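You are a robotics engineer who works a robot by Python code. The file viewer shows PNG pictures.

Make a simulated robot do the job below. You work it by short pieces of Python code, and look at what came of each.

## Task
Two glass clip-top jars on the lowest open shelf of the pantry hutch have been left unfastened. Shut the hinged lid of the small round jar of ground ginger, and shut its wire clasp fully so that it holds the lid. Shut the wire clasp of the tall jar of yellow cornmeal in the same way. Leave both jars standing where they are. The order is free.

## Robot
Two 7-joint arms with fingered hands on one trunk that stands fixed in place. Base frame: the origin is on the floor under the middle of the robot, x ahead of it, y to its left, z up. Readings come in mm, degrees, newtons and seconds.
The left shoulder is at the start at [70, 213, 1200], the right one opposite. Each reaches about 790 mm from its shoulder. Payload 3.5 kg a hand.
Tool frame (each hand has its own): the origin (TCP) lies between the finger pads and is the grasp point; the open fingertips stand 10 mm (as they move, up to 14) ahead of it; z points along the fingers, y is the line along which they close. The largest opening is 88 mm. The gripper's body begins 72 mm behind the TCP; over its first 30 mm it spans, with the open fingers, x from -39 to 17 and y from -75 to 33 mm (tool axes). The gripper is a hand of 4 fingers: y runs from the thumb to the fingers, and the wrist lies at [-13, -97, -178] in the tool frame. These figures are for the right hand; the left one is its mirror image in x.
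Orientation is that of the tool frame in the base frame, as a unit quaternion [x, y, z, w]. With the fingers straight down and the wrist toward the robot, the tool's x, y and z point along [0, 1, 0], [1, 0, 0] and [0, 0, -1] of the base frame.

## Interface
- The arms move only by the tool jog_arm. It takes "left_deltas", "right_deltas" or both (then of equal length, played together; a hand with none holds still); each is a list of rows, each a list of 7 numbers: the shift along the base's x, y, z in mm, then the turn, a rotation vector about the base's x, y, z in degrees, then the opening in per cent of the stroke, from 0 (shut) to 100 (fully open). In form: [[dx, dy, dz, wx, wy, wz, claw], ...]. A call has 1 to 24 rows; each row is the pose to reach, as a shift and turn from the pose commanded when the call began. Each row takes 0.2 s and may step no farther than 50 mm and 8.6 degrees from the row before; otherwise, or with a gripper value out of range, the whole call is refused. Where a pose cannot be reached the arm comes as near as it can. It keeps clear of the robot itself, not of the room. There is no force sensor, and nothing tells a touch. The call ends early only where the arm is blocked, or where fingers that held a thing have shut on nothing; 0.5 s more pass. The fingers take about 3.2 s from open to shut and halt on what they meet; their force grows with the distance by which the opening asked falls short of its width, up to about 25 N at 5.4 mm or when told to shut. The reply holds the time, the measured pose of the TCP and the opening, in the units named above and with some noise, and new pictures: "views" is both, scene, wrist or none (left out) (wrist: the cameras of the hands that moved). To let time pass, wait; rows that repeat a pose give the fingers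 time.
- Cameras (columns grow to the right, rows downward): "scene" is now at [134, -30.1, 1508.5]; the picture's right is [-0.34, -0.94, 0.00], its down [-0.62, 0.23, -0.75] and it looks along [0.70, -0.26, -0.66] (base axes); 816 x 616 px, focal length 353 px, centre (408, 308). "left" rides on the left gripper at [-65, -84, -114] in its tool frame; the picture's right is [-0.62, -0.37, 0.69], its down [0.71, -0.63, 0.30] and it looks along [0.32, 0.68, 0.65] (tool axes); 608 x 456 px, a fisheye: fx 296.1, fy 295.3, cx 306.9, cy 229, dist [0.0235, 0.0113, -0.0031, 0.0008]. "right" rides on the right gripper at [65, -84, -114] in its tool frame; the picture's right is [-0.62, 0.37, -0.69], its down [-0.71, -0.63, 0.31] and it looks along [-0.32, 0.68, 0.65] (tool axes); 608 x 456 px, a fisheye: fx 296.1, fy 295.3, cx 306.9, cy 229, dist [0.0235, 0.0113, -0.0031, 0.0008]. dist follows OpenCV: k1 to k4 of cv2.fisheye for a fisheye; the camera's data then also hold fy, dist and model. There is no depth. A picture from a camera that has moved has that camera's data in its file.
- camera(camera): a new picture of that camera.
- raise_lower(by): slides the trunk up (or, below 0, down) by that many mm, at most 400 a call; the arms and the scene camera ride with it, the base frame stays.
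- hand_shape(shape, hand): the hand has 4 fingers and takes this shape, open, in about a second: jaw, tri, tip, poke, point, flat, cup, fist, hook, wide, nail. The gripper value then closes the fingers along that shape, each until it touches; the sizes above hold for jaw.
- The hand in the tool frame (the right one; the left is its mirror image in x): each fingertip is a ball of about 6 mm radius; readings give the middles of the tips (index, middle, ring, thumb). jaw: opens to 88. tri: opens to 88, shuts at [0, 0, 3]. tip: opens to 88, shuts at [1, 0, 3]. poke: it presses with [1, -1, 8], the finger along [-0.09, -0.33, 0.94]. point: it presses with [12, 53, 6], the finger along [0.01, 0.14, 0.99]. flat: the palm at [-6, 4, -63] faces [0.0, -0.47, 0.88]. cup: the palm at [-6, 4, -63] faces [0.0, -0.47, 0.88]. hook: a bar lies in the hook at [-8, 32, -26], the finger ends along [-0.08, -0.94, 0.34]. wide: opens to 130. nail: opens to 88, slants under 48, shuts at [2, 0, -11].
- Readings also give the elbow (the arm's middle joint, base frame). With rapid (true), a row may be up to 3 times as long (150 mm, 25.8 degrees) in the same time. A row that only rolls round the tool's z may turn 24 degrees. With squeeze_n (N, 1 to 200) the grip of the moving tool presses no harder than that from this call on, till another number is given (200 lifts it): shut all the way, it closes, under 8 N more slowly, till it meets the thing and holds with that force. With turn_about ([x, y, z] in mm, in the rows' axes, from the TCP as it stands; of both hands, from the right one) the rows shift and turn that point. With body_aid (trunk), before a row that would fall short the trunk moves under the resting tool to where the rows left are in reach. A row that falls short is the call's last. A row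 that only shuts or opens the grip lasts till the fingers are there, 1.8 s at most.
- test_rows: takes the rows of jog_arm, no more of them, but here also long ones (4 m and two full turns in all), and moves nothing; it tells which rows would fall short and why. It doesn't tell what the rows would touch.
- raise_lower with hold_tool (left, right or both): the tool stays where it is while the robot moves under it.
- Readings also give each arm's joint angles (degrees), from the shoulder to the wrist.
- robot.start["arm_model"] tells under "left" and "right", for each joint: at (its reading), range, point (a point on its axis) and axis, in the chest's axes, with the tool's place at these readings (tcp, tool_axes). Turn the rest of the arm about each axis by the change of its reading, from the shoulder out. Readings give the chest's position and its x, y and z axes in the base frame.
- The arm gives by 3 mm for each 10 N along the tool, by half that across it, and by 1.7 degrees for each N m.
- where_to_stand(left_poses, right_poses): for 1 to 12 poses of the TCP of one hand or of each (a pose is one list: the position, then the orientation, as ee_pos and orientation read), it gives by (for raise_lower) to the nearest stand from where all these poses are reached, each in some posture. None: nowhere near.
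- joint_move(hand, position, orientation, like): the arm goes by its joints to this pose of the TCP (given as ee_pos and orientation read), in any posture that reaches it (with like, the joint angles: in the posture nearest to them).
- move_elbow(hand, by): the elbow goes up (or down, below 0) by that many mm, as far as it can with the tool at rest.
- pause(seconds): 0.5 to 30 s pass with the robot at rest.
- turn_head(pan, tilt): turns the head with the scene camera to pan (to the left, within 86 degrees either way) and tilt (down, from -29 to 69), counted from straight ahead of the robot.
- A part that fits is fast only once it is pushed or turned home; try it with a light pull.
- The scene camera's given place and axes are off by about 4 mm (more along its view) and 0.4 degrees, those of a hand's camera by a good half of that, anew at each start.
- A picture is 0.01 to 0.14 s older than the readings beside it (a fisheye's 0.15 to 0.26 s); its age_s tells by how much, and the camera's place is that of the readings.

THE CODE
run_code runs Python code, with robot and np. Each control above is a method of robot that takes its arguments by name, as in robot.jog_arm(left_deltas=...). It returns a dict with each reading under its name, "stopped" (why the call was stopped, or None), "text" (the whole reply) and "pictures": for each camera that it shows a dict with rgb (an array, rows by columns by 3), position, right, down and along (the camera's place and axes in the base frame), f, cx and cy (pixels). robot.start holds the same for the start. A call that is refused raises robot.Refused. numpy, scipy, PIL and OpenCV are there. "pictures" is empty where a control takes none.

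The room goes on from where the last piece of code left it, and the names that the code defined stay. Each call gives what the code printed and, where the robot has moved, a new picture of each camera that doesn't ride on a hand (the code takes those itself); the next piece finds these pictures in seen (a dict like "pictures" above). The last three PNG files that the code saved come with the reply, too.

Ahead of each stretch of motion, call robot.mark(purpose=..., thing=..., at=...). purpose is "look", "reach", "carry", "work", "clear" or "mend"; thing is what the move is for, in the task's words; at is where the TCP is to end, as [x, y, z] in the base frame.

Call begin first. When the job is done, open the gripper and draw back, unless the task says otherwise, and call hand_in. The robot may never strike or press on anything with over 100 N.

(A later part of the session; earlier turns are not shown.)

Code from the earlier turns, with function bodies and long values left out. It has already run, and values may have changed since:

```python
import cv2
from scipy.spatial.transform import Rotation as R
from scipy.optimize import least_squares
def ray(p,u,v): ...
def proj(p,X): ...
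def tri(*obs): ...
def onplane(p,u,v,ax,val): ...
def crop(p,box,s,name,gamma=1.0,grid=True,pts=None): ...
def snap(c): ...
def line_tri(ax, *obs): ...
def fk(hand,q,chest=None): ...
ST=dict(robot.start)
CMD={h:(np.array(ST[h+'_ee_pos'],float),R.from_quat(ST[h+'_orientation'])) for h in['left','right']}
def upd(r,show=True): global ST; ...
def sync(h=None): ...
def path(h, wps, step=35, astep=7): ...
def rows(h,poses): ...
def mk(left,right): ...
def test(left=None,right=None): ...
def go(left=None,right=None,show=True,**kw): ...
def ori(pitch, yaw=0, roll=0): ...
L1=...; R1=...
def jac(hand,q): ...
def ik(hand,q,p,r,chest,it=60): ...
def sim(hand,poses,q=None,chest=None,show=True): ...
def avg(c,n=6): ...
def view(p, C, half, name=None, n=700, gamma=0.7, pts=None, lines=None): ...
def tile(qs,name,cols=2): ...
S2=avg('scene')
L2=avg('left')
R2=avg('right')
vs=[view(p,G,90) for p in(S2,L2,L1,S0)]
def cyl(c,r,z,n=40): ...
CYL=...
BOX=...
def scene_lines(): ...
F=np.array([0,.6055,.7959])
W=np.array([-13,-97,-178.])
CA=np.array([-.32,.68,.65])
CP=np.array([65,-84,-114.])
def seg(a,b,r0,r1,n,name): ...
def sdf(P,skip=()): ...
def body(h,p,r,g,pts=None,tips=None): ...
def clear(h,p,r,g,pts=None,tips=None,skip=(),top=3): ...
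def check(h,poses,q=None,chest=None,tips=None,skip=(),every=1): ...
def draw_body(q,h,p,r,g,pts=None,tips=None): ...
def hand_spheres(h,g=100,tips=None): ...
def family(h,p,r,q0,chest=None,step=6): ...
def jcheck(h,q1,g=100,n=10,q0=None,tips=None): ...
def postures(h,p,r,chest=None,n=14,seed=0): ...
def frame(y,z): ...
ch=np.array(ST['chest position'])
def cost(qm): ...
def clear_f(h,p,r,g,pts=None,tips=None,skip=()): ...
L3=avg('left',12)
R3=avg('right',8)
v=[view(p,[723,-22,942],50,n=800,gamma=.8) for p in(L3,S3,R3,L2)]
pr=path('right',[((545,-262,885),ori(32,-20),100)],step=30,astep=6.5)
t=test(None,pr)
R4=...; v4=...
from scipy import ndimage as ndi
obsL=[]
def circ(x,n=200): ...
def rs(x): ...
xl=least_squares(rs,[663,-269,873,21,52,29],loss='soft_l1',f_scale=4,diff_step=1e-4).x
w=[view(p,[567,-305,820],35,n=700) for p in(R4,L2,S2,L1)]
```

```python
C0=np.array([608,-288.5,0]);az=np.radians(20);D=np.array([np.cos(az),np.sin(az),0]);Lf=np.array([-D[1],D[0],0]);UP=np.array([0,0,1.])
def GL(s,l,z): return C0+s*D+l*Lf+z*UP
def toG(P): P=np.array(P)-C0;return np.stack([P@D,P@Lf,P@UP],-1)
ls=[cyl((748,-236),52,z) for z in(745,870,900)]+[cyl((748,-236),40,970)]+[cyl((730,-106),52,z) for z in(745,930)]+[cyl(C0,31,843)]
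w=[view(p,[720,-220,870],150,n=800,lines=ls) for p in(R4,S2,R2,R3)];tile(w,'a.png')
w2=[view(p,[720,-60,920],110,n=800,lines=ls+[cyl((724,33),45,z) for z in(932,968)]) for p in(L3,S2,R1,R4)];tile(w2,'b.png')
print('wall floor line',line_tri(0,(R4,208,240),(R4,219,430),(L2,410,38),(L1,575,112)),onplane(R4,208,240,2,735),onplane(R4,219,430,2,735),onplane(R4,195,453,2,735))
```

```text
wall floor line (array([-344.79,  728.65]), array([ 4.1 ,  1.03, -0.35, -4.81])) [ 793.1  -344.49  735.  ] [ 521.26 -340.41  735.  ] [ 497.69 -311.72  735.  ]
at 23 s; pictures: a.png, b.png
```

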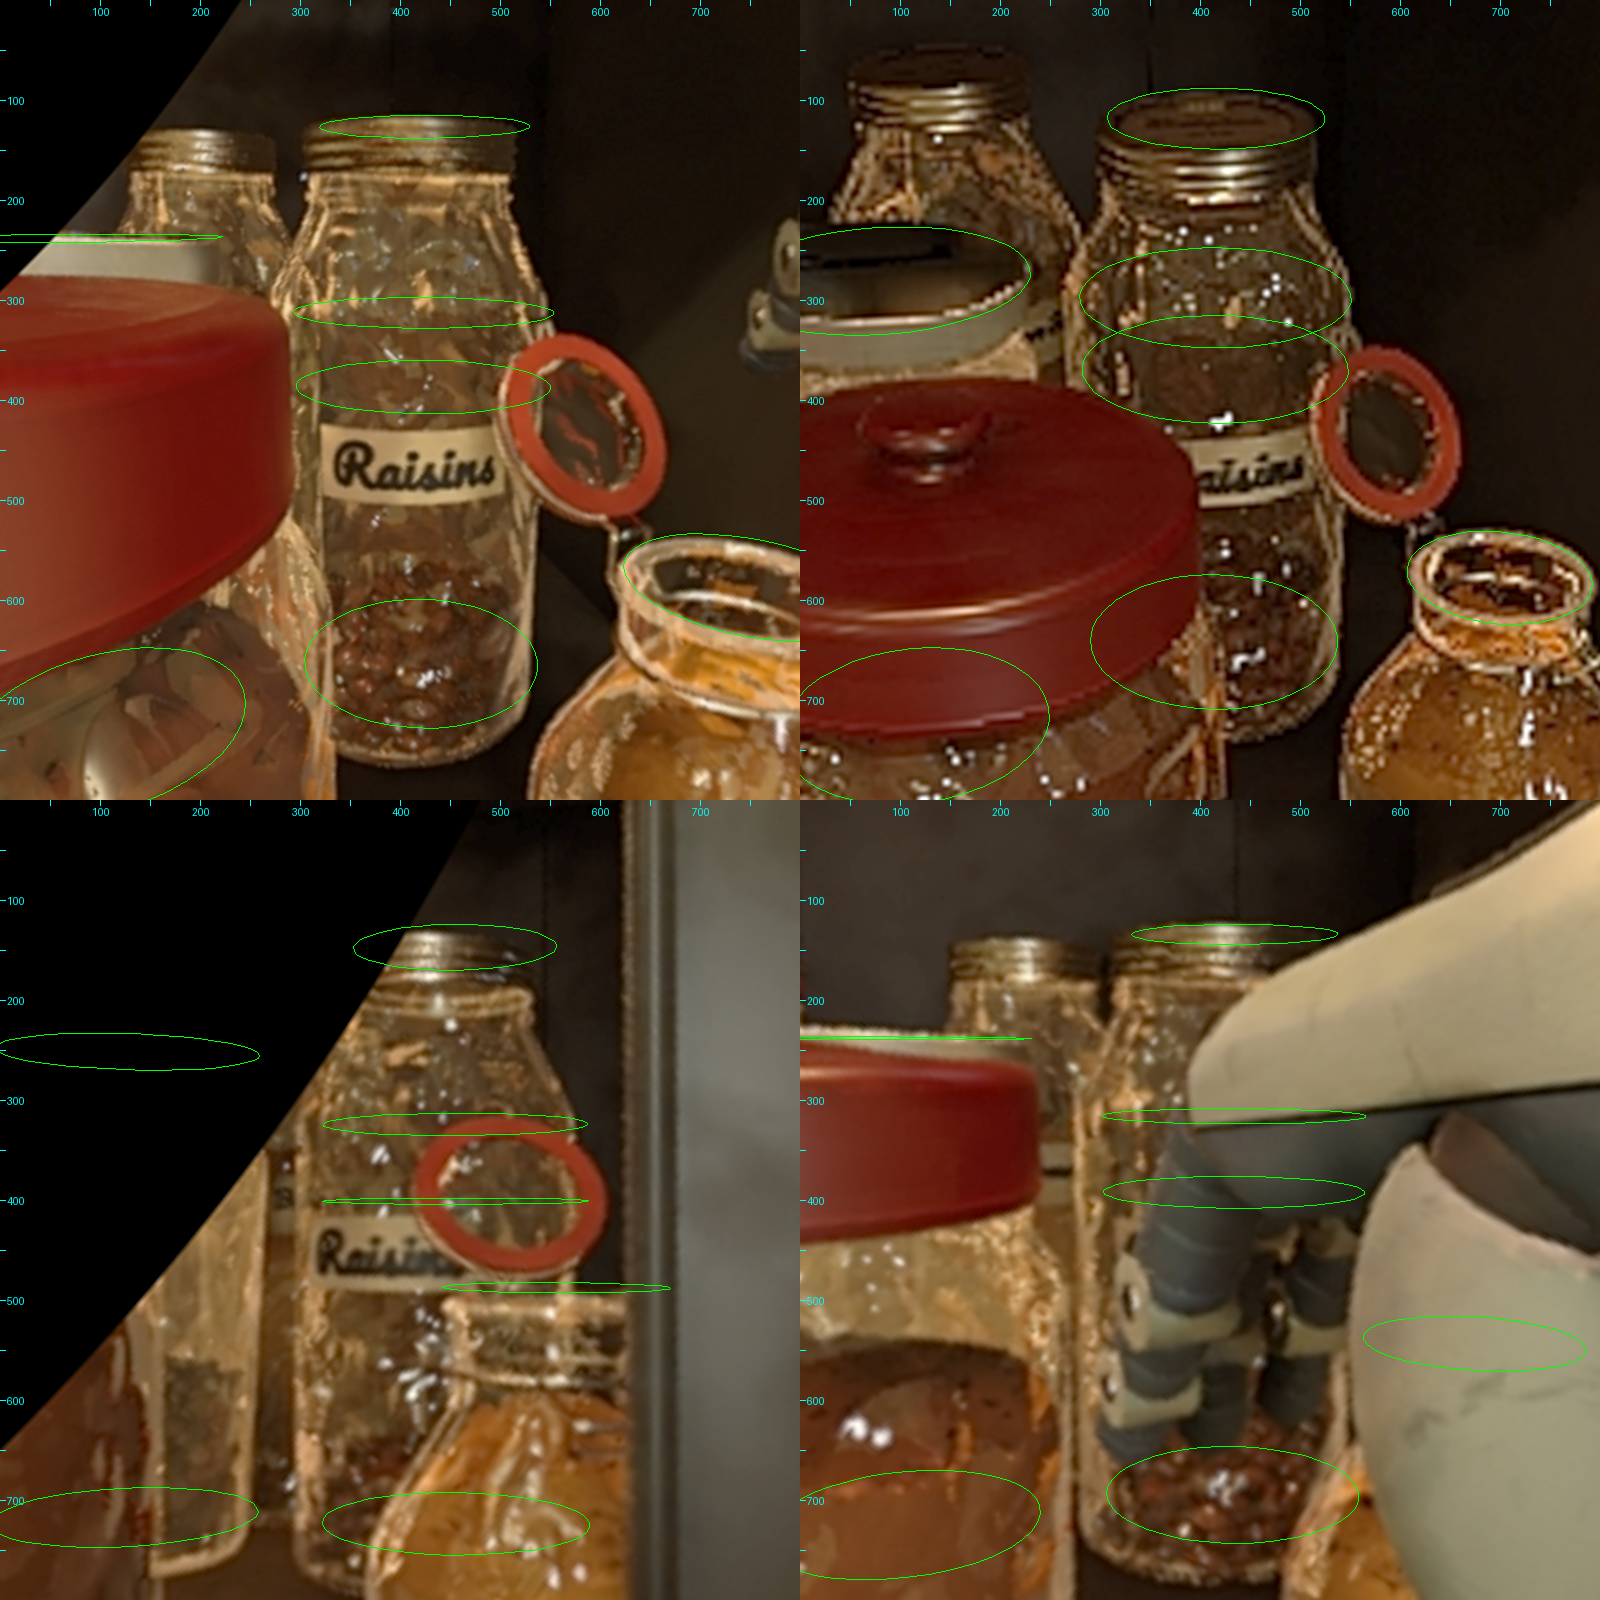

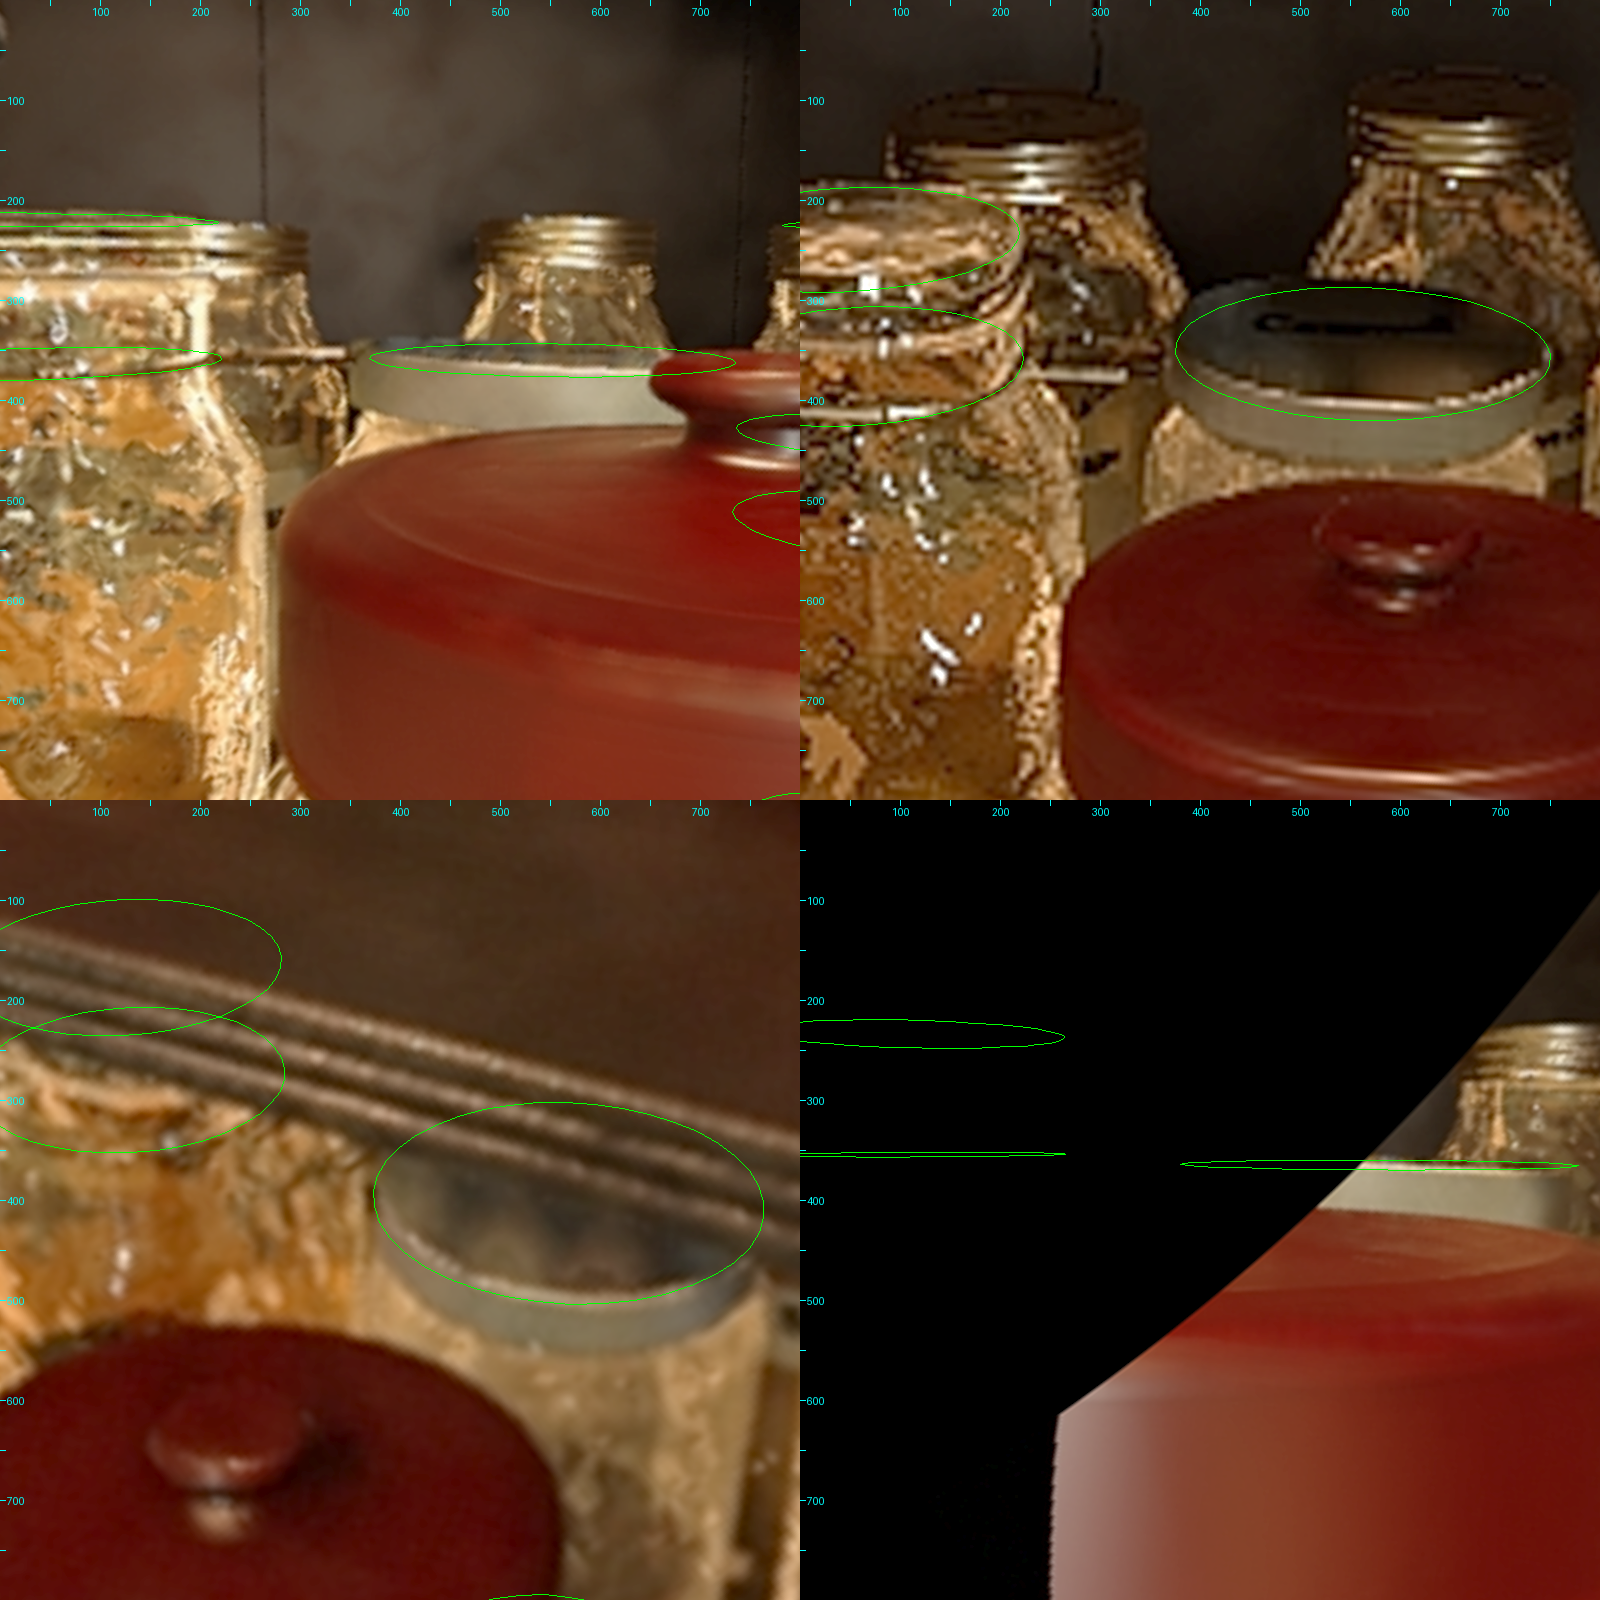

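```python
CYL['rais']=((746,-231),54,735,925);CYL['raistop']=((746,-231),44,925,972);CYL['grey']=((734,-103),53,900,933);CYL['greybody']=((734,-103),58,735,912)
CYL['ging']=((607,-288),51,735,785);CYL['ging2']=((607,-288),43,785,800);CYL['ging3']=((607,-288),35,800,812);CYL['gingneck']=((608,-288.5),31.5,812,846)
BOX['side']=((470,-372,0),(900,-342,2000))
robot.mark(purpose='reach',thing='lid of the ginger jar',at=[690,-277,886])
r=upd(robot.hand_shape(shape='poke',hand='right'));print(r['text'])
R5=avg('right',8);S5=avg('scene',4)
crop(R5,(0,0,608,456),2,'a.png',.8)
v5=[view(R5,[567,-305,820],35,n=800),view(S5,[520,-260,900],80,n=800)];tile(v5,'b.png')
```

```text
stopped: None
  time_s 24.5
  left_ee_pos [589.9, 37.4, 953.4]
  left_orientation [0.679, 0.586, 0.289, 0.334]
  left_width 87.6
  left_joint angles [145.8, 22.2, 65.8, 107.0, 51.5, 38.6, -15.5]
  left_elbow [240.7, 301.2, 1047.9]
  right_ee_pos [544.4, -260.8, 884.4]
  right_orientation [0.786, 0.551, 0.159, 0.228]
  right_width 0.2
  right_joint angles [155.8, 37.6, 54.1, 116.1, 75.5, 21.5, -2.6]
  right_elbow [187.8, -375.5, 1038.9]
  chest position [2.0, -1.2, 820.8]
time_s: 24.5
left_ee_pos: [589.9, 37.4, 953.4]
left_orientation: [0.679, 0.586, 0.289, 0.334]
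left_width: 87.6
left_shape: jaw
left_fingertips: [[-5.1, 48.3, 1.4], [8.7, 49.6, 3.4], [22.5, 50.1, 0.2], [0.2, -49.5, 1.3]]
left_joint angles: [145.8, 22.2, 65.8, 107.0, 51.5, 38.6, -15.5]
left_elbow: [240.7, 301.2, 1047.9]
right_ee_pos: [544.4, -260.8, 884.4]
right_orientation: [0.786, 0.551, 0.159, 0.228]
right_width: 0.2
right_shape: poke
right_fingertips: [[3.5, 4.0, 3.9], [-8.5, -2.3, -36.8], [-21.2, -5.9, -42.5], [8.6, 3.4, -31.9]]
right_joint angles: [155.8, 37.6, 54.1, 116.1, 75.5, 21.5, -2.6]
right_elbow: [187.8, -375.5, 1038.9]
trunk travel left (down, up): [-384.0, 456.0]
chest position: [2.0, -1.2, 820.8]
chest axes: [[1.0, 0.0, -0.0027], [0.0, 1.0, 0.0005], [0.0027, -0.0005, 1.0]]
head pan, tilt: [-11.9, 25.1]
at 24 s; pictures: scene, a.png, b.png
```

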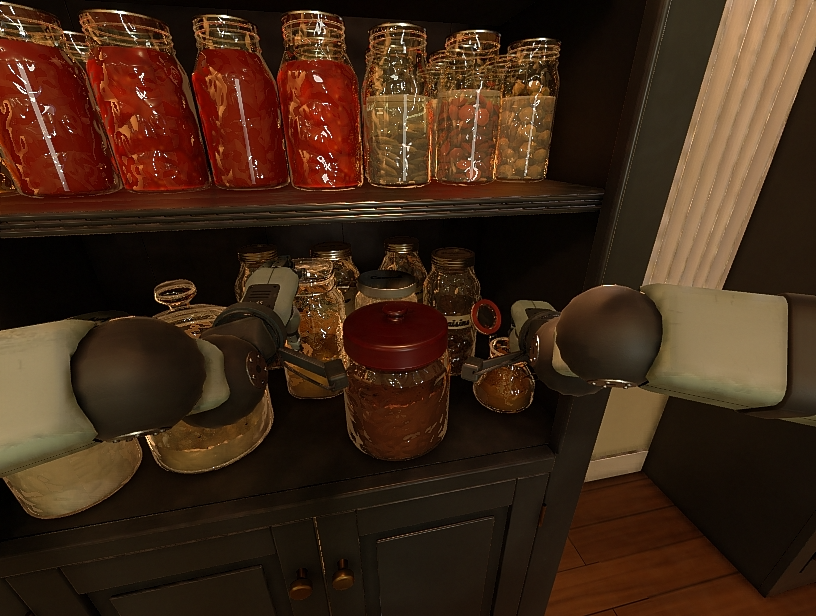

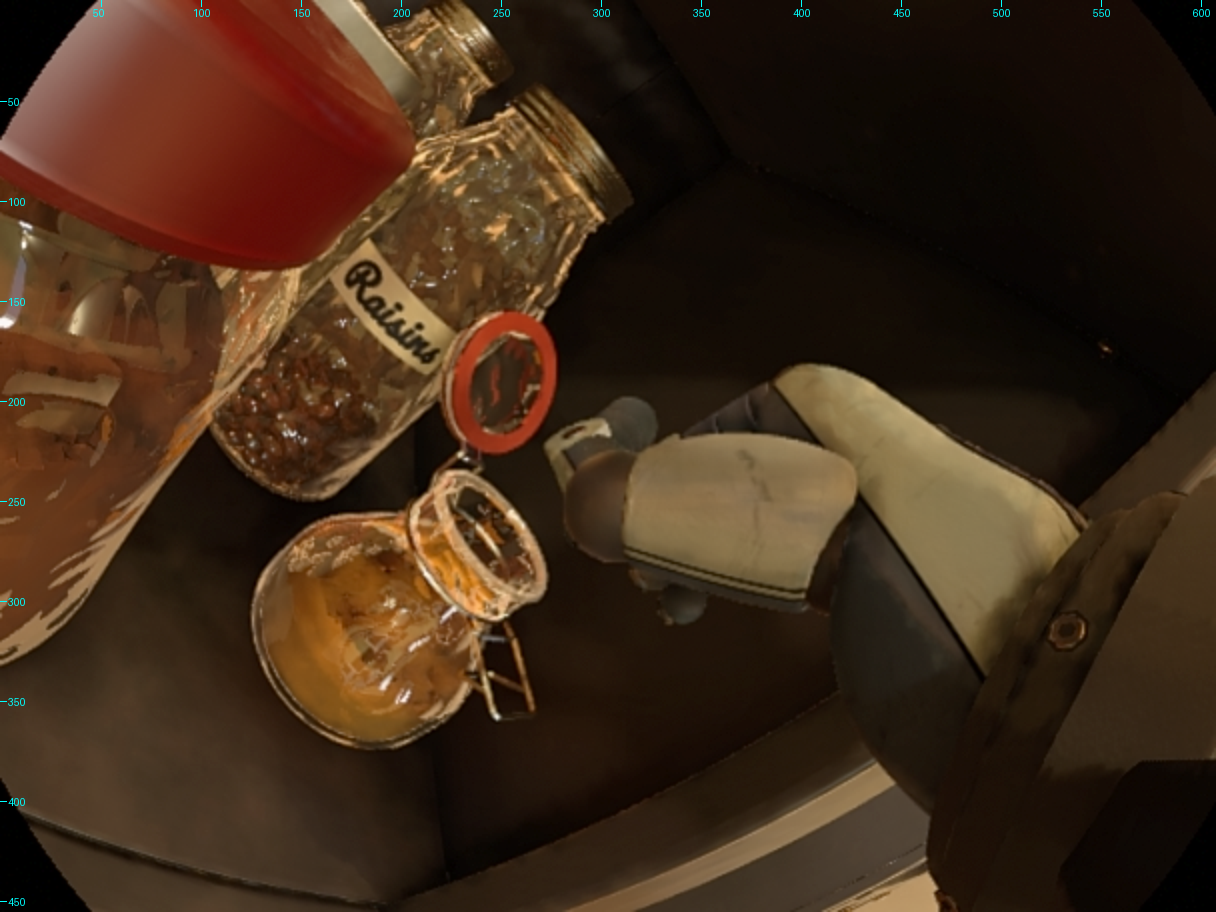

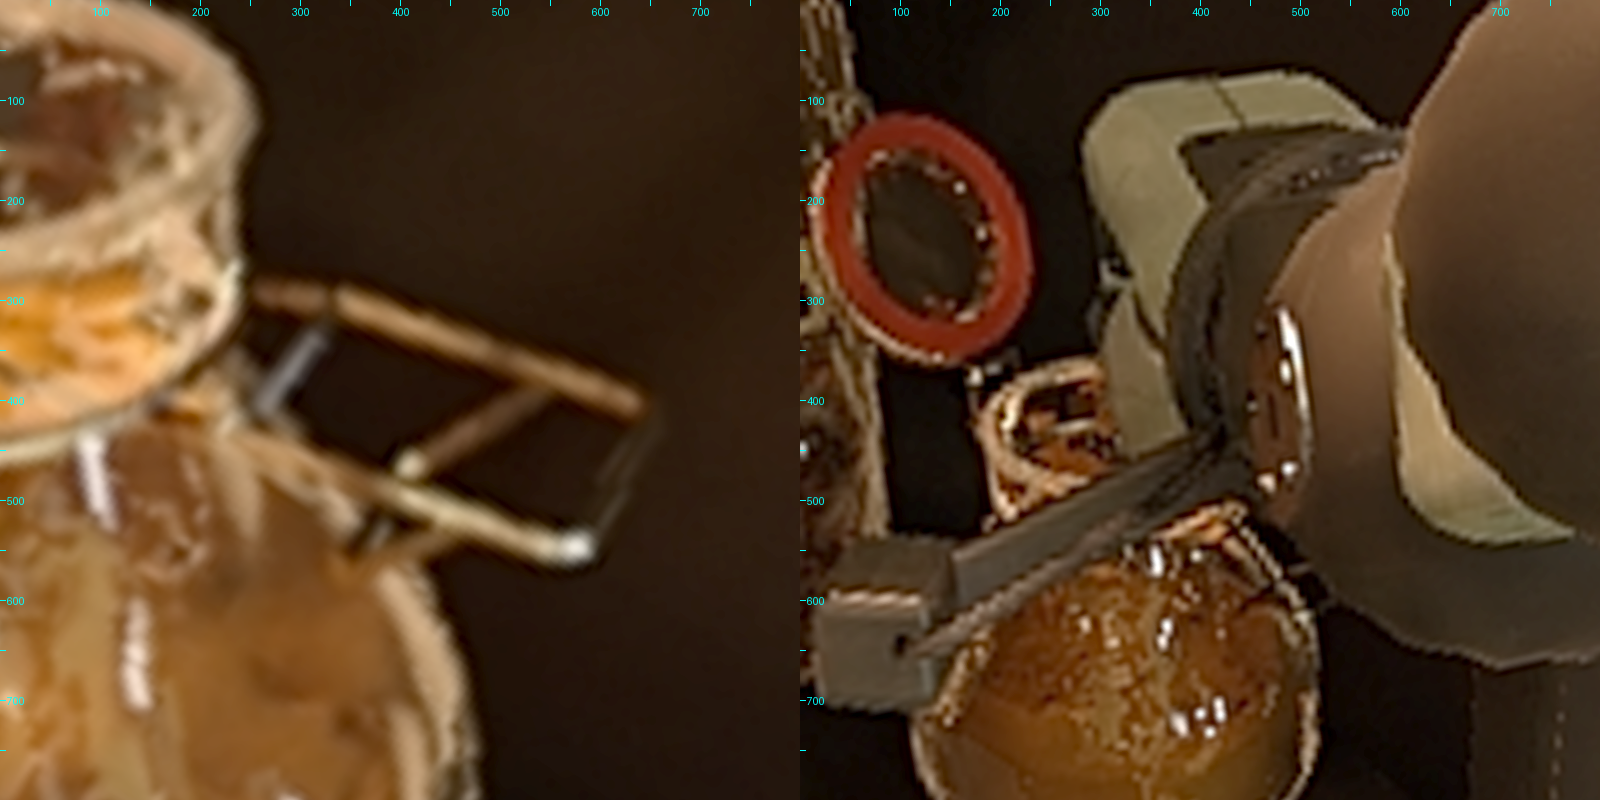

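```python
w=[view(p,[567,-305,820],35,n=700) for p in(R4,L2,S2,L1)]
for nm,o in dict(neartip=((v5[0],582,550),(w[1],510,395),(w[2],478,487),(w[3],548,463)),fartip=((v5[0],655,412),(w[1],578,358),(w[2],602,375),(w[3],570,303)),farbase=((v5[0],338,298),(w[1],315,293),(w[2],370,238),(w[3],280,232)),leverfar=((v5[0],408,468),(w[1],380,442),(w[2],430,392),(w[3],345,372))).items():
    X,e=tri(*o);print(nm,X,e,toG(X))
TIP=np.array([3.5,4,3.9]);PK=[(3.5,4,3.9),(-8.5,-2.3,-36.8),(-21.2,-5.9,-42.5),(8.6,3.4,-31.9)]
def tp(X,o,tip=TIP): return np.array(X)-o.apply(tip)
for o in(ori(20,-25),ori(25,-25),ori(28,-22),ori(25,-22,15),ori(30,-18,25)):
    pp=path('right',[(tp(GL(45,-30,912),o),o,100),(tp(GL(87,-36,905),o),o,100),(tp(GL(87,-23,879),o),o,100)],step=40)
    print('finger dir',toG(C0+o.apply([-.09,-.33,.94])))
    check('right',pp,tips=PK)
```

```text
neartip [ 543.46 -302.63  817.25] [1.9, 0.7, 1.3, 0.3] [-65.48   8.8  817.25]
fartip [ 552.22 -323.85  817.81] [1.8, 1.2, 1.3, 0.4] [-64.5  -14.14 817.81]
farbase [ 580.5  -314.34  822.84] [1.9, 1.1, 1.8, 0.1] [-34.68 -14.88 822.84]
leverfar [ 572.57 -315.34  807.49] [2.3, 1.5, 2.8, 1.1] [-42.47 -13.1  807.49]
finger dir [-0.06 -0.07 -1.  ]
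[ 572 -272  892] [152  36  53 104  72  18 -11] e 0 elb [ 201 -367 1037] [(21, 'stile', 'palm'), (32, 'side', 'finger'), (38, 'gingneck', 'finger')]
[ 600 -282  900] [149  33  53  93  69  13 -17] e 0 elb [ 217 -354 1036] [(21, 'side', 'finger'), (21, 'stile', 'wrist'), (34, 'redlid', 'cam')]
[ 627 -292  907] [146  29  52  80  68   8 -24] e 0 elb [ 235 -335 1034] [(10, 'side', 'finger'), (12, 'shelf2', 'wrist'), (23, 'stile', 'wrist')]
[ 654 -302  914] [141  23  50  64  66   0 -31] e 0 elb [ 258 -308 1029] [(-8, 'shelf2', 'wrist'), (-2, 'side', 'finger'), (22, 'stile', 'wrist')]
[ 675 -298  911] [138  19  49  56  64  -2 -33] e 0 elb [ 274 -289 1021] [(-25, 'shelf2', 'forearm'), (3, 'side', 'finger'), (26, 'rais', 'finger')]
[ 696 -294  907] [134  15  48  46  62  -5 -35] e 0 elb [ 292 -267 1009] [(-42, 'shelf2', 'forearm'), (7, 'side', 'finger'), (11, 'rais', 'finger')]
[ 692 -281  881] [134  17  50  56  63   1 -30] e 0 elb [ 289 -280 1008] [(-21, 'shelf2', 'forearm'), (-1, 'rais', 'finger'), (7, 'raistop', 'finger')]
finger dir [ 0.01 -0.13 -0.99]
[ 581 -275  895] [151  35  53 102  71  19 -12] e 0 elb [ 206 -364 1037] [(22, 'stile', 'palm'), (29, 'side', 'finger'), (37, 'redlid', 'cam')]
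[ 618 -289  904] [147  31  52  88  67  14 -19] e 0 elb [ 226 -347 1034] [(15, 'side', 'finger'), (21, 'stile', 'wrist'), (29, 'redlid', 'cam')]
[ 654 -302  914] [142  26  51  72  65   8 -27] e 0 elb [ 250 -322 1029] [(0, 'side', 'finger'), (6, 'shelf2', 'wrist'), (25, 'stile', 'wrist')]
[ 675 -298  910] [139  23  50  65  62   6 -29] e 0 elb [ 266 -306 1023] [(-12, 'shelf2', 'forearm'), (5, 'side', 'finger'), (27, 'rais', 'finger')]
[ 696 -294  907] [136  19  49  57  60   4 -31] e 0 elb [ 282 -288 1014] [(-27, 'shelf2', 'forearm'), (9, 'side', 'finger'), (11, 'rais', 'finger')]
[ 691 -281  881] [135  20  50  64  61   9 -26] e 0 elb [ 282 -295 1010] [(-6, 'shelf2', 'forearm'), (0, 'rais', 'finger'), (5, 'redlid', 'cam')]
finger dir [ 0.05 -0.17 -0.98]
[ 581 -276  895] [151  36  53 104  70  20 -12] e 0 elb [ 204 -369 1034] [(21, 'stile', 'palm'), (29, 'side', 'finger'), (38, 'redlid', 'cam')]
[ 618 -289  904] [148  34  52  91  65  17 -20] e 0 elb [ 221 -358 1031] [(15, 'side', 'finger'), (17, 'stile', 'wrist'), (28, 'redlid', 'cam')]
[ 654 -303  914] [143  30  51  77  61  12 -28] e 0 elb [ 242 -339 1026] [(1, 'side', 'finger'), (15, 'shelf2', 'wrist'), (19, 'stile', 'wrist')]
[ 675 -298  910] [140  26  51  71  59  11 -30] e 0 elb [ 258 -325 1021] [(0, 'shelf2', 'forearm'), (6, 'side', 'finger'), (25, 'stile', 'wrist')]
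[ 696 -294  907] [137  23  50  64  57   9 -31] e 0 elb [ 273 -308 1014] [(-14, 'shelf2', 'forearm'), (10, 'side', 'finger'), (11, 'rais', 'finger')]
[ 691 -282  881] [136  24  51  70  57  13 -27] e 0 elb [ 275 -314 1010] [(-3, 'redlid', 'cam'), (0, 'rais', 'finger'), (5, 'shelf2', 'forearm')]
finger dir [ 0.16  0.03 -0.99]
[ 581 -275  894] [151  37  54 103  71  19  -8] e 0 elb [ 204 -371 1033] [(19, 'stile', 'palm'), (25, 'side', 'finger'), (40, 'redlid', 'cam')]
[ 618 -289  904] [147  34  53  90  67  15 -12] e 0 elb [ 222 -360 1028] [(7, 'side', 'finger'), (13, 'stile', 'wrist'), (39, 'shelf2', 'wrist')]
[ 654 -302  913] [143  30  53  75  63  10 -15] e 0 elb [ 244 -343 1023] [(-10, 'side', 'finger'), (11, 'shelf2', 'wrist'), (11, 'stile', 'wrist')]
[ 675 -298  910] [139  27  53  69  61   8 -17] e 0 elb [ 259 -328 1018] [(-6, 'side', 'finger'), (-4, 'shelf2', 'forearm'), (18, 'stile', 'wrist')]
[ 696 -293  906] [136  24  52  62  59   6 -19] e 0 elb [ 275 -311 1011] [(-19, 'shelf2', 'forearm'), (-2, 'side', 'finger'), (15, 'rais', 'finger')]
[ 691 -281  880] [135  25  53  68  59  11 -14] e 0 elb [ 276 -317 1006] [(0, 'shelf2', 'forearm'), (8, 'rais', 'finger'), (11, 'side', 'finger')]
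finger dir [ 0.32  0.09 -0.94]
[ 572 -272  892] [152  39  54 108  71  22  -5] e 0 elb [ 197 -379 1031] [(16, 'stile', 'palm'), (28, 'side', 'finger'), (38, 'gingneck', 'finger')]
[ 600 -282  899] [149  39  54 100  67  21  -7] e 0 elb [ 207 -380 1023] [(12, 'stile', 'palm'), (13, 'side', 'finger'), (41, 'redlid', 'cam')]
[ 627 -292  905] [146  38  54  92  62  19  -7] e 0 elb [ 219 -378 1017] [(-2, 'side', 'finger'), (4, 'stile', 'wrist'), (47, 'redlid', 'cam')]
[ 654 -302  912] [143  37  55  84  59  17  -8] e 0 elb [ 231 -374 1010] [(-15, 'side', 'finger'), (-1, 'stile', 'wrist'), (33, 'shelf2', 'wrist')]
[ 675 -298  909] [140  34  54  78  56  16  -9] e 0 elb [ 246 -360 1008] [(-11, 'side', 'finger'), (3, 'stile', 'wrist'), (18, 'shelf2', 'forearm')]
[ 696 -293  905] [137  31  54  72  54  15 -11] e 0 elb [ 262 -345 1004] [(-7, 'side', 'finger'), (5, 'shelf2', 'forearm'), (8, 'stile', 'forearm')]
[ 691 -281  879] [136  32  54  78  54  19  -7] e 0 elb [ 264 -350  998] [(5, 'side', 'finger'), (9, 'rais', 'finger'), (14, 'stile', 'forearm')]
at 24 s; pictures: none, as the robot has not moved
```

```python
def loc(v): return v[0]*D+v[1]*Lf+v[2]*UP
eL=loc((np.cos(np.radians(55.5)),0,np.sin(np.radians(55.5))));nL=loc((-np.sin(np.radians(55.5)),0,np.cos(np.radians(55.5))))
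LC=np.array([663.3,-268.9,873.2]);FD=np.array([-.09,-.33,.94])
NEED=dict(rais=5,raistop=5,side=10,shelf2=20,stile=14,redlid=14,red=14,redknob=14)
def score(h,p,o,pts,tips,g=100,skip=(),need=NEED):
    n,P,rad=body(h,p,o,g,pts,tips)
    return min((d-rad).min()-need.get(k,8) for k,d in sdf(P,skip).items())
def hookpose(o,al):
    rho=np.cos(al)*eL-np.sin(al)*Lf;t=np.cross(nL,rho);f=o.apply(FD)
    m=np.cross(f,t);m/=np.linalg.norm(m)
    if m@rho>0: m=-m
    Pc=LC+30.8*rho-6*nL
    return Pc-7*m+9*f,m@nL,m
rng=np.random.default_rng(1);qc=np.array(ST['right_joint angles']);out=[]
for i in range(2500):
    a=(rng.uniform(20,50),rng.uniform(-35,0),rng.uniform(0,110));o=ori(*a);al=np.radians(rng.uniform(25,90))
    T,hk,m=hookpose(o,al)
    if hk<.5: continue
    p=tp(T,o)
    if score('right',p,o,None,PK)<-8: continue
    q,e,pts=ik('right',qc,p,o,ch,150)
    if e>1: continue
    out.append((min(score('right',p,o,pts,PK),score('right',p-4*m,o,pts-4*m,PK)),hk,np.round(a),np.degrees(al),toG(T),np.round(q),clear('right',p,o,100,pts,PK,top=5)))
out.sort(key=lambda x:-x[0]-20*min(x[1],.7))
for x in out[:12]: print(*[np.round(y,2) if not isinstance(y,list) else y for y in x])
```

```text
-1.63 0.55 [ 31. -20.  24.] 34.41 [ 86.81 -20.69 884.05] [136.  31.  54.  78.  55.  20.  -6.] [(8, 'rais', 'finger'), (9, 'side', 'finger'), (20, 'redlid', 'cam'), (21, 'stile', 'forearm'), (22, 'shelf2', 'forearm')]
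-2.45 0.55 [ 33. -22.  22.] 27.24 [ 88.23 -17.21 886.02] [136.  29.  53.  78.  57.  23.  -4.] [(5, 'rais', 'finger'), (15, 'redlid', 'cam'), (15, 'side', 'finger'), (21, 'raistop', 'finger'), (23, 'shelf2', 'forearm')]
-3.01 0.57 [ 30. -18.  26.] 28.43 [ 88.1  -17.06 885.59] [136.  31.  54.  77.  55.  18.  -6.] [(5, 'rais', 'finger'), (11, 'side', 'finger'), (20, 'shelf2', 'forearm'), (20, 'stile', 'forearm'), (23, 'raistop', 'finger')]
-4.14 0.53 [ 30. -18.  34.] 31.44 [ 88.11 -18.03 885.5 ] [135.  32.  56.  78.  55.  19.   2.] [(6, 'rais', 'finger'), (6, 'side', 'finger'), (16, 'stile', 'forearm'), (22, 'shelf2', 'forearm'), (27, 'raistop', 'finger')]
-5.13 0.54 [ 31. -16.  25.] 36.41 [ 86.51 -21.43 883.55] [136.  34.  54.  79.  51.  19.  -9.] [(6, 'side', 'finger'), (8, 'rais', 'finger'), (11, 'stile', 'forearm'), (22, 'redlid', 'cam'), (26, 'raistop', 'finger')]
-5.83 0.55 [ 32. -24.  20.] 31.86 [ 87.1  -19.89 884.65] [136.  26.  53.  75.  60.  21.  -4.] [(7, 'rais', 'finger'), (14, 'side', 'finger'), (15, 'redlid', 'cam'), (17, 'shelf2', 'forearm'), (23, 'raistop', 'finger')]
-6.25 0.55 [ 31. -18.  14.] 39.46 [ 84.91 -24.11 882.16] [137.  31.  52.  77.  53.  19. -17.] [(8, 'redlid', 'cam'), (10, 'side', 'finger'), (11, 'rais', 'finger'), (18, 'stile', 'forearm'), (22, 'shelf2', 'forearm')]
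-7.69 0.55 [ 27. -16.  38.] 25.8 [ 89.19 -14.22 886.95] [135.  32.  57.  76.  56.  15.   4.] [(3, 'rais', 'finger'), (8, 'side', 'finger'), (14, 'stile', 'forearm'), (16, 'shelf2', 'forearm'), (26, 'raistop', 'finger')]
-8.5 0.58 [ 26. -15.  36.] 32.46 [ 87.73 -17.93 884.83] [135.  33.  56.  75.  55.  13.  -1.] [(4, 'side', 'finger'), (6, 'rais', 'finger'), (9, 'stile', 'forearm'), (15, 'shelf2', 'forearm'), (28, 'raistop', 'finger')]
-7.45 0.52 [ 28. -20.  37.] 29.95 [ 88.54 -17.08 886.12] [135.  30.  56.  76.  59.  18.   7.] [(5, 'rais', 'finger'), (7, 'side', 'finger'), (16, 'shelf2', 'forearm'), (23, 'stile', 'forearm'), (28, 'raistop', 'finger')]
-11.42 0.66 [ 28. -15.  11.] 31.19 [ 86.3  -19.47 883.73] [137.  30.  53.  74.  52.  12. -24.] [(5, 'rais', 'finger'), (11, 'shelf2', 'forearm'), (14, 'redlid', 'cam'), (14, 'stile', 'forearm'), (15, 'raistop', 'finger')]
-9.29 0.52 [ 32. -33.  24.] 26.78 [ 88.32 -17.39 886.33] [134.  19.  52.  70.  68.  22.   8.] [(5, 'rais', 'finger'), (13, 'shelf2', 'forearm'), (18, 'redlid', 'cam'), (19, 'side', 'finger'), (21, 'redknob', 'cam')]
at 24 s; pictures: none, as the robot has not moved
```

```python
def hand_spheres(h,g=100,tips=None):
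    S=[('wrist',W,40),('wrist',W+45*F,33),('wrist',W+72*F,33)]
    S+=[('cam',CP-14*CA,22)]+seg(CP-25*CA,W+50*F+[45,-15,12],12,12,3,'cam')
    for x in(3,-10,-24): S+=seg(W+100*F+[x+13,0,0],(x,21,-52),18,15,5,'palm')
    w=6+44*g/100
    if tips is None: tips=[(5,w,2),(-9,w,3),(-23,w,0),(0,-w,2)]
    for t,x in zip(tips[:3],(10,-9,-28)):
        t=np.array(t,float);k=np.array([x,25,-48.]);d=t-k;L=np.linalg.norm(d);n=np.array([0,d[2],-d[1]])/L
        m=(k+t)/2+n*np.sqrt(max(30**2-(L/2)**2,25))
        S+=seg(k,m,10,8,3,'finger')+seg(m,t,8,6.5,4,'finger')[1:]
    S+=seg((-2,-28,-80),(0,-32,-55),18,17,2,'thumb')+seg((0,-33,-45),tips[3],10,6.5,5,'thumb')
    C=np.array([s[1] for s in S]);
    if h=='left': C=C*[-1,1,1]
    return [s[0] for s in S],C,np.array([s[2] for s in S])
q=view(S5,[380,-260,950],160,n=900);draw_body(q,'right',*CMD['right'],100,fk('right',ST['right_joint angles'],ST['chest position'])[2]+[3,0,-2],PK);q['im'].save('a.png')
oH=ori(31,-20,22)
pp=path('right',[(tp(GL(35,-15,905),oH),oH,100),(tp(GL(68,-26,904),oH),oH,100),(tp(GL(84,-28,896),oH),oH,100),(tp(GL(88,-24,883),oH),oH,100)],step=30)
check('right',pp,tips=PK);t=test(None,pp)
```

```text
[ 569 -269  890] [152  38  54 109  72  22  -4] e 0 elb [ 197 -376 1033] [(19, 'stile', 'palm'), (34, 'side', 'finger'), (37, 'gingneck', 'finger')]
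[ 592 -277  895] [150  38  54 103  68  22  -4] e 0 elb [ 207 -376 1027] [(17, 'stile', 'palm'), (23, 'side', 'finger'), (39, 'redlid', 'cam')]
[ 616 -284  900] [147  37  54  96  65  21  -4] e 0 elb [ 217 -374 1022] [(12, 'side', 'finger'), (12, 'stile', 'wrist'), (39, 'redlid', 'cam')]
[ 639 -291  905] [144  37  54  90  62  20  -4] e 0 elb [ 228 -370 1016] [(2, 'side', 'finger'), (10, 'stile', 'wrist'), (46, 'redlid', 'cam')]
[ 657 -291  905] [142  34  54  85  60  19  -6] e 0 elb [ 239 -361 1014] [(2, 'side', 'finger'), (17, 'stile', 'wrist'), (33, 'shelf2', 'forearm')]
[ 674 -290  904] [140  32  53  80  58  18  -8] e 0 elb [ 250 -351 1011] [(3, 'side', 'finger'), (18, 'stile', 'wrist'), (20, 'shelf2', 'forearm')]
[ 690 -287  896] [137  30  53  76  56  18  -9] e 0 elb [ 262 -341 1006] [(6, 'side', 'finger'), (13, 'shelf2', 'forearm'), (14, 'rais', 'finger')]
[ 692 -282  883] [136  30  53  77  55  19  -7] e 0 elb [ 266 -341 1002] [(8, 'rais', 'finger'), (12, 'side', 'finger'), (19, 'redlid', 'cam')]
every row is in reach
right fingertips at the last pose, as now bent (base frame): [[698.0, -282.0, 883.0], [665.0, -287.0, 909.0], [653.0, -296.0, 908.0], [679.0, -276.0, 914.0]]
at 24 s; pictures: scene, a.png
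```

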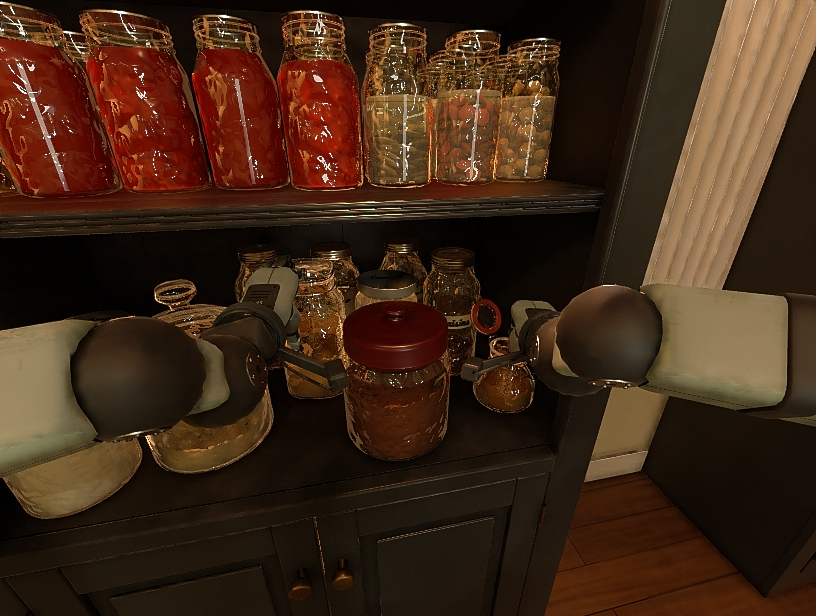

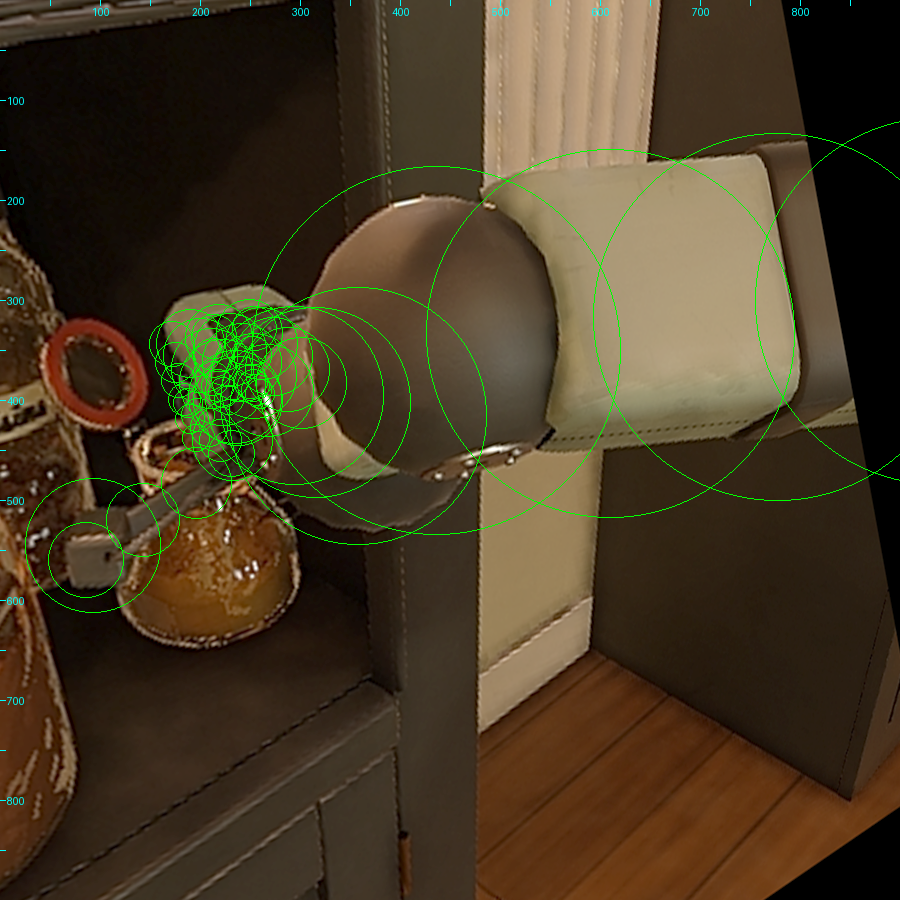

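```python
def body(h,p,r,g,pts=None,tips=None):
    n,C,rad=hand_spheres(h,g,tips);P=r.apply(C)+p
    if pts is not None:
        A=seg(pts[3],pts[4],50,40,7,'forearm');n=n+[a[0] for a in A];P=np.vstack([P,[a[1] for a in A]]);rad=np.r_[rad,[a[2] for a in A]]
    return n,P,rad
oH=ori(29,-20,14)
pp=path('right',[(tp(GL(35,-8,903),oH),oH,100),(tp(GL(66,-23,907),oH),oH,100,20),(tp(GL(85,-28,899),oH),oH,100,12),(tp(GL(88,-26,883),oH),oH,100,9)],step=30)
check('right',pp,tips=PK);t=test(None,pp)
o_=sim('right',pp,show=False)
mc=min(clear_f('right',p,r_,g,x[2],PK) for (p,r_,g),x in zip(pp,o_));print(mc)
if 'fall short:' not in t['text'] and mc>7:
    robot.mark(purpose='reach',thing='lid of the ginger jar',at=pp[-1][0].round().tolist())
    r=go(right=pp)
    R6=avg('right',5);S6=avg('scene',4)
    def tipnow(h='right',i=0): return np.array(ST[h+'_ee_pos'])+R.from_quat(ST[h+'_orientation']).apply(ST[h+'_fingertips'][i])
    print(toG(tipnow()))
    crop(R6,(0,0,608,456),2,'a.png',.8,pts=[tipnow()])
    tile([view(p,[665,-275,875],70,n=800,pts=[tipnow()],lines=[circ(xl),cyl(C0,31,843)]) for p in(R6,S6)],'b.png')
```

```text
[ 568 -268  890] [153  37  54 108  72  21  -6] e 0 elb [ 198 -373 1035] [(22, 'stile', 'palm'), (37, 'gingneck', 'finger'), (37, 'side', 'finger')]
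[ 591 -274  894] [150  37  54 102  69  20  -8] e 0 elb [ 208 -371 1030] [(22, 'stile', 'palm'), (28, 'side', 'finger'), (37, 'redlid', 'cam')]
[ 614 -279  899] [147  36  54  95  66  19  -9] e 0 elb [ 219 -366 1026] [(18, 'stile', 'wrist'), (20, 'side', 'finger'), (34, 'redlid', 'cam')]
[ 637 -285  904] [145  34  54  87  63  17 -11] e 0 elb [ 231 -359 1022] [(12, 'side', 'finger'), (19, 'stile', 'wrist'), (37, 'shelf2', 'wrist')]
[ 654 -287  906] [143  32  53  82  61  16 -13] e 0 elb [ 241 -350 1020] [(10, 'side', 'finger'), (23, 'stile', 'wrist'), (31, 'shelf2', 'wrist')]
[ 671 -289  908] [141  30  53  77  59  14 -16] e 0 elb [ 251 -341 1017] [(8, 'side', 'finger'), (18, 'shelf2', 'forearm'), (22, 'stile', 'wrist')]
[ 681 -288  904] [139  29  53  74  57  14 -17] e 0 elb [ 258 -335 1014] [(9, 'side', 'finger'), (12, 'shelf2', 'forearm'), (20, 'rais', 'finger')]
[ 691 -287  900] [137  28  52  71  56  13 -17] e 0 elb [ 265 -330 1010] [(8, 'shelf2', 'forearm'), (10, 'side', 'finger'), (13, 'rais', 'finger')]
[ 692 -285  892] [137  28  52  72  56  14 -17] e 0 elb [ 267 -331 1008] [(11, 'rais', 'finger'), (12, 'shelf2', 'forearm'), (12, 'side', 'finger')]
[ 693 -284  884] [136  28  52  73  55  15 -16] e 0 elb [ 269 -332 1005] [(9, 'rais', 'finger'), (13, 'side', 'finger'), (16, 'redlid', 'cam')]
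every row is in reach
right fingertips at the last pose, as now bent (base frame): [[699.0, -284.0, 883.0], [668.0, -287.0, 912.0], [657.0, -297.0, 913.0], [682.0, -275.0, 914.0]]
7.774038528934881
stopped: None
  time_s 27.6
  left_ee_pos [590.1, 37.5, 953.4]
  left_orientation [0.679, 0.586, 0.289, 0.334]
  left_width 87.6
  left_joint angles [145.9, 22.2, 65.8, 107.1, 51.6, 38.6, -15.4]
  left_elbow [240.7, 301.2, 1047.9]
  right_ee_pos [693.4, -283.7, 883.7]
  right_orientation [0.831, 0.487, 0.223, 0.149]
  right_width 0.2
  right_joint angles [138.0, 27.9, 50.6, 74.8, 55.3, 15.0, -14.1]
  right_elbow [264.4, -331.7, 1011.5]
  chest position [2.9, -0.8, 819.8]
right err [ 0.28  0.18 -0.02] ang [ 0.15 -0.24 -0.23]
[ 85.17 -23.32 881.8 ]
at 28 s; pictures: scene, a.png, b.png
```

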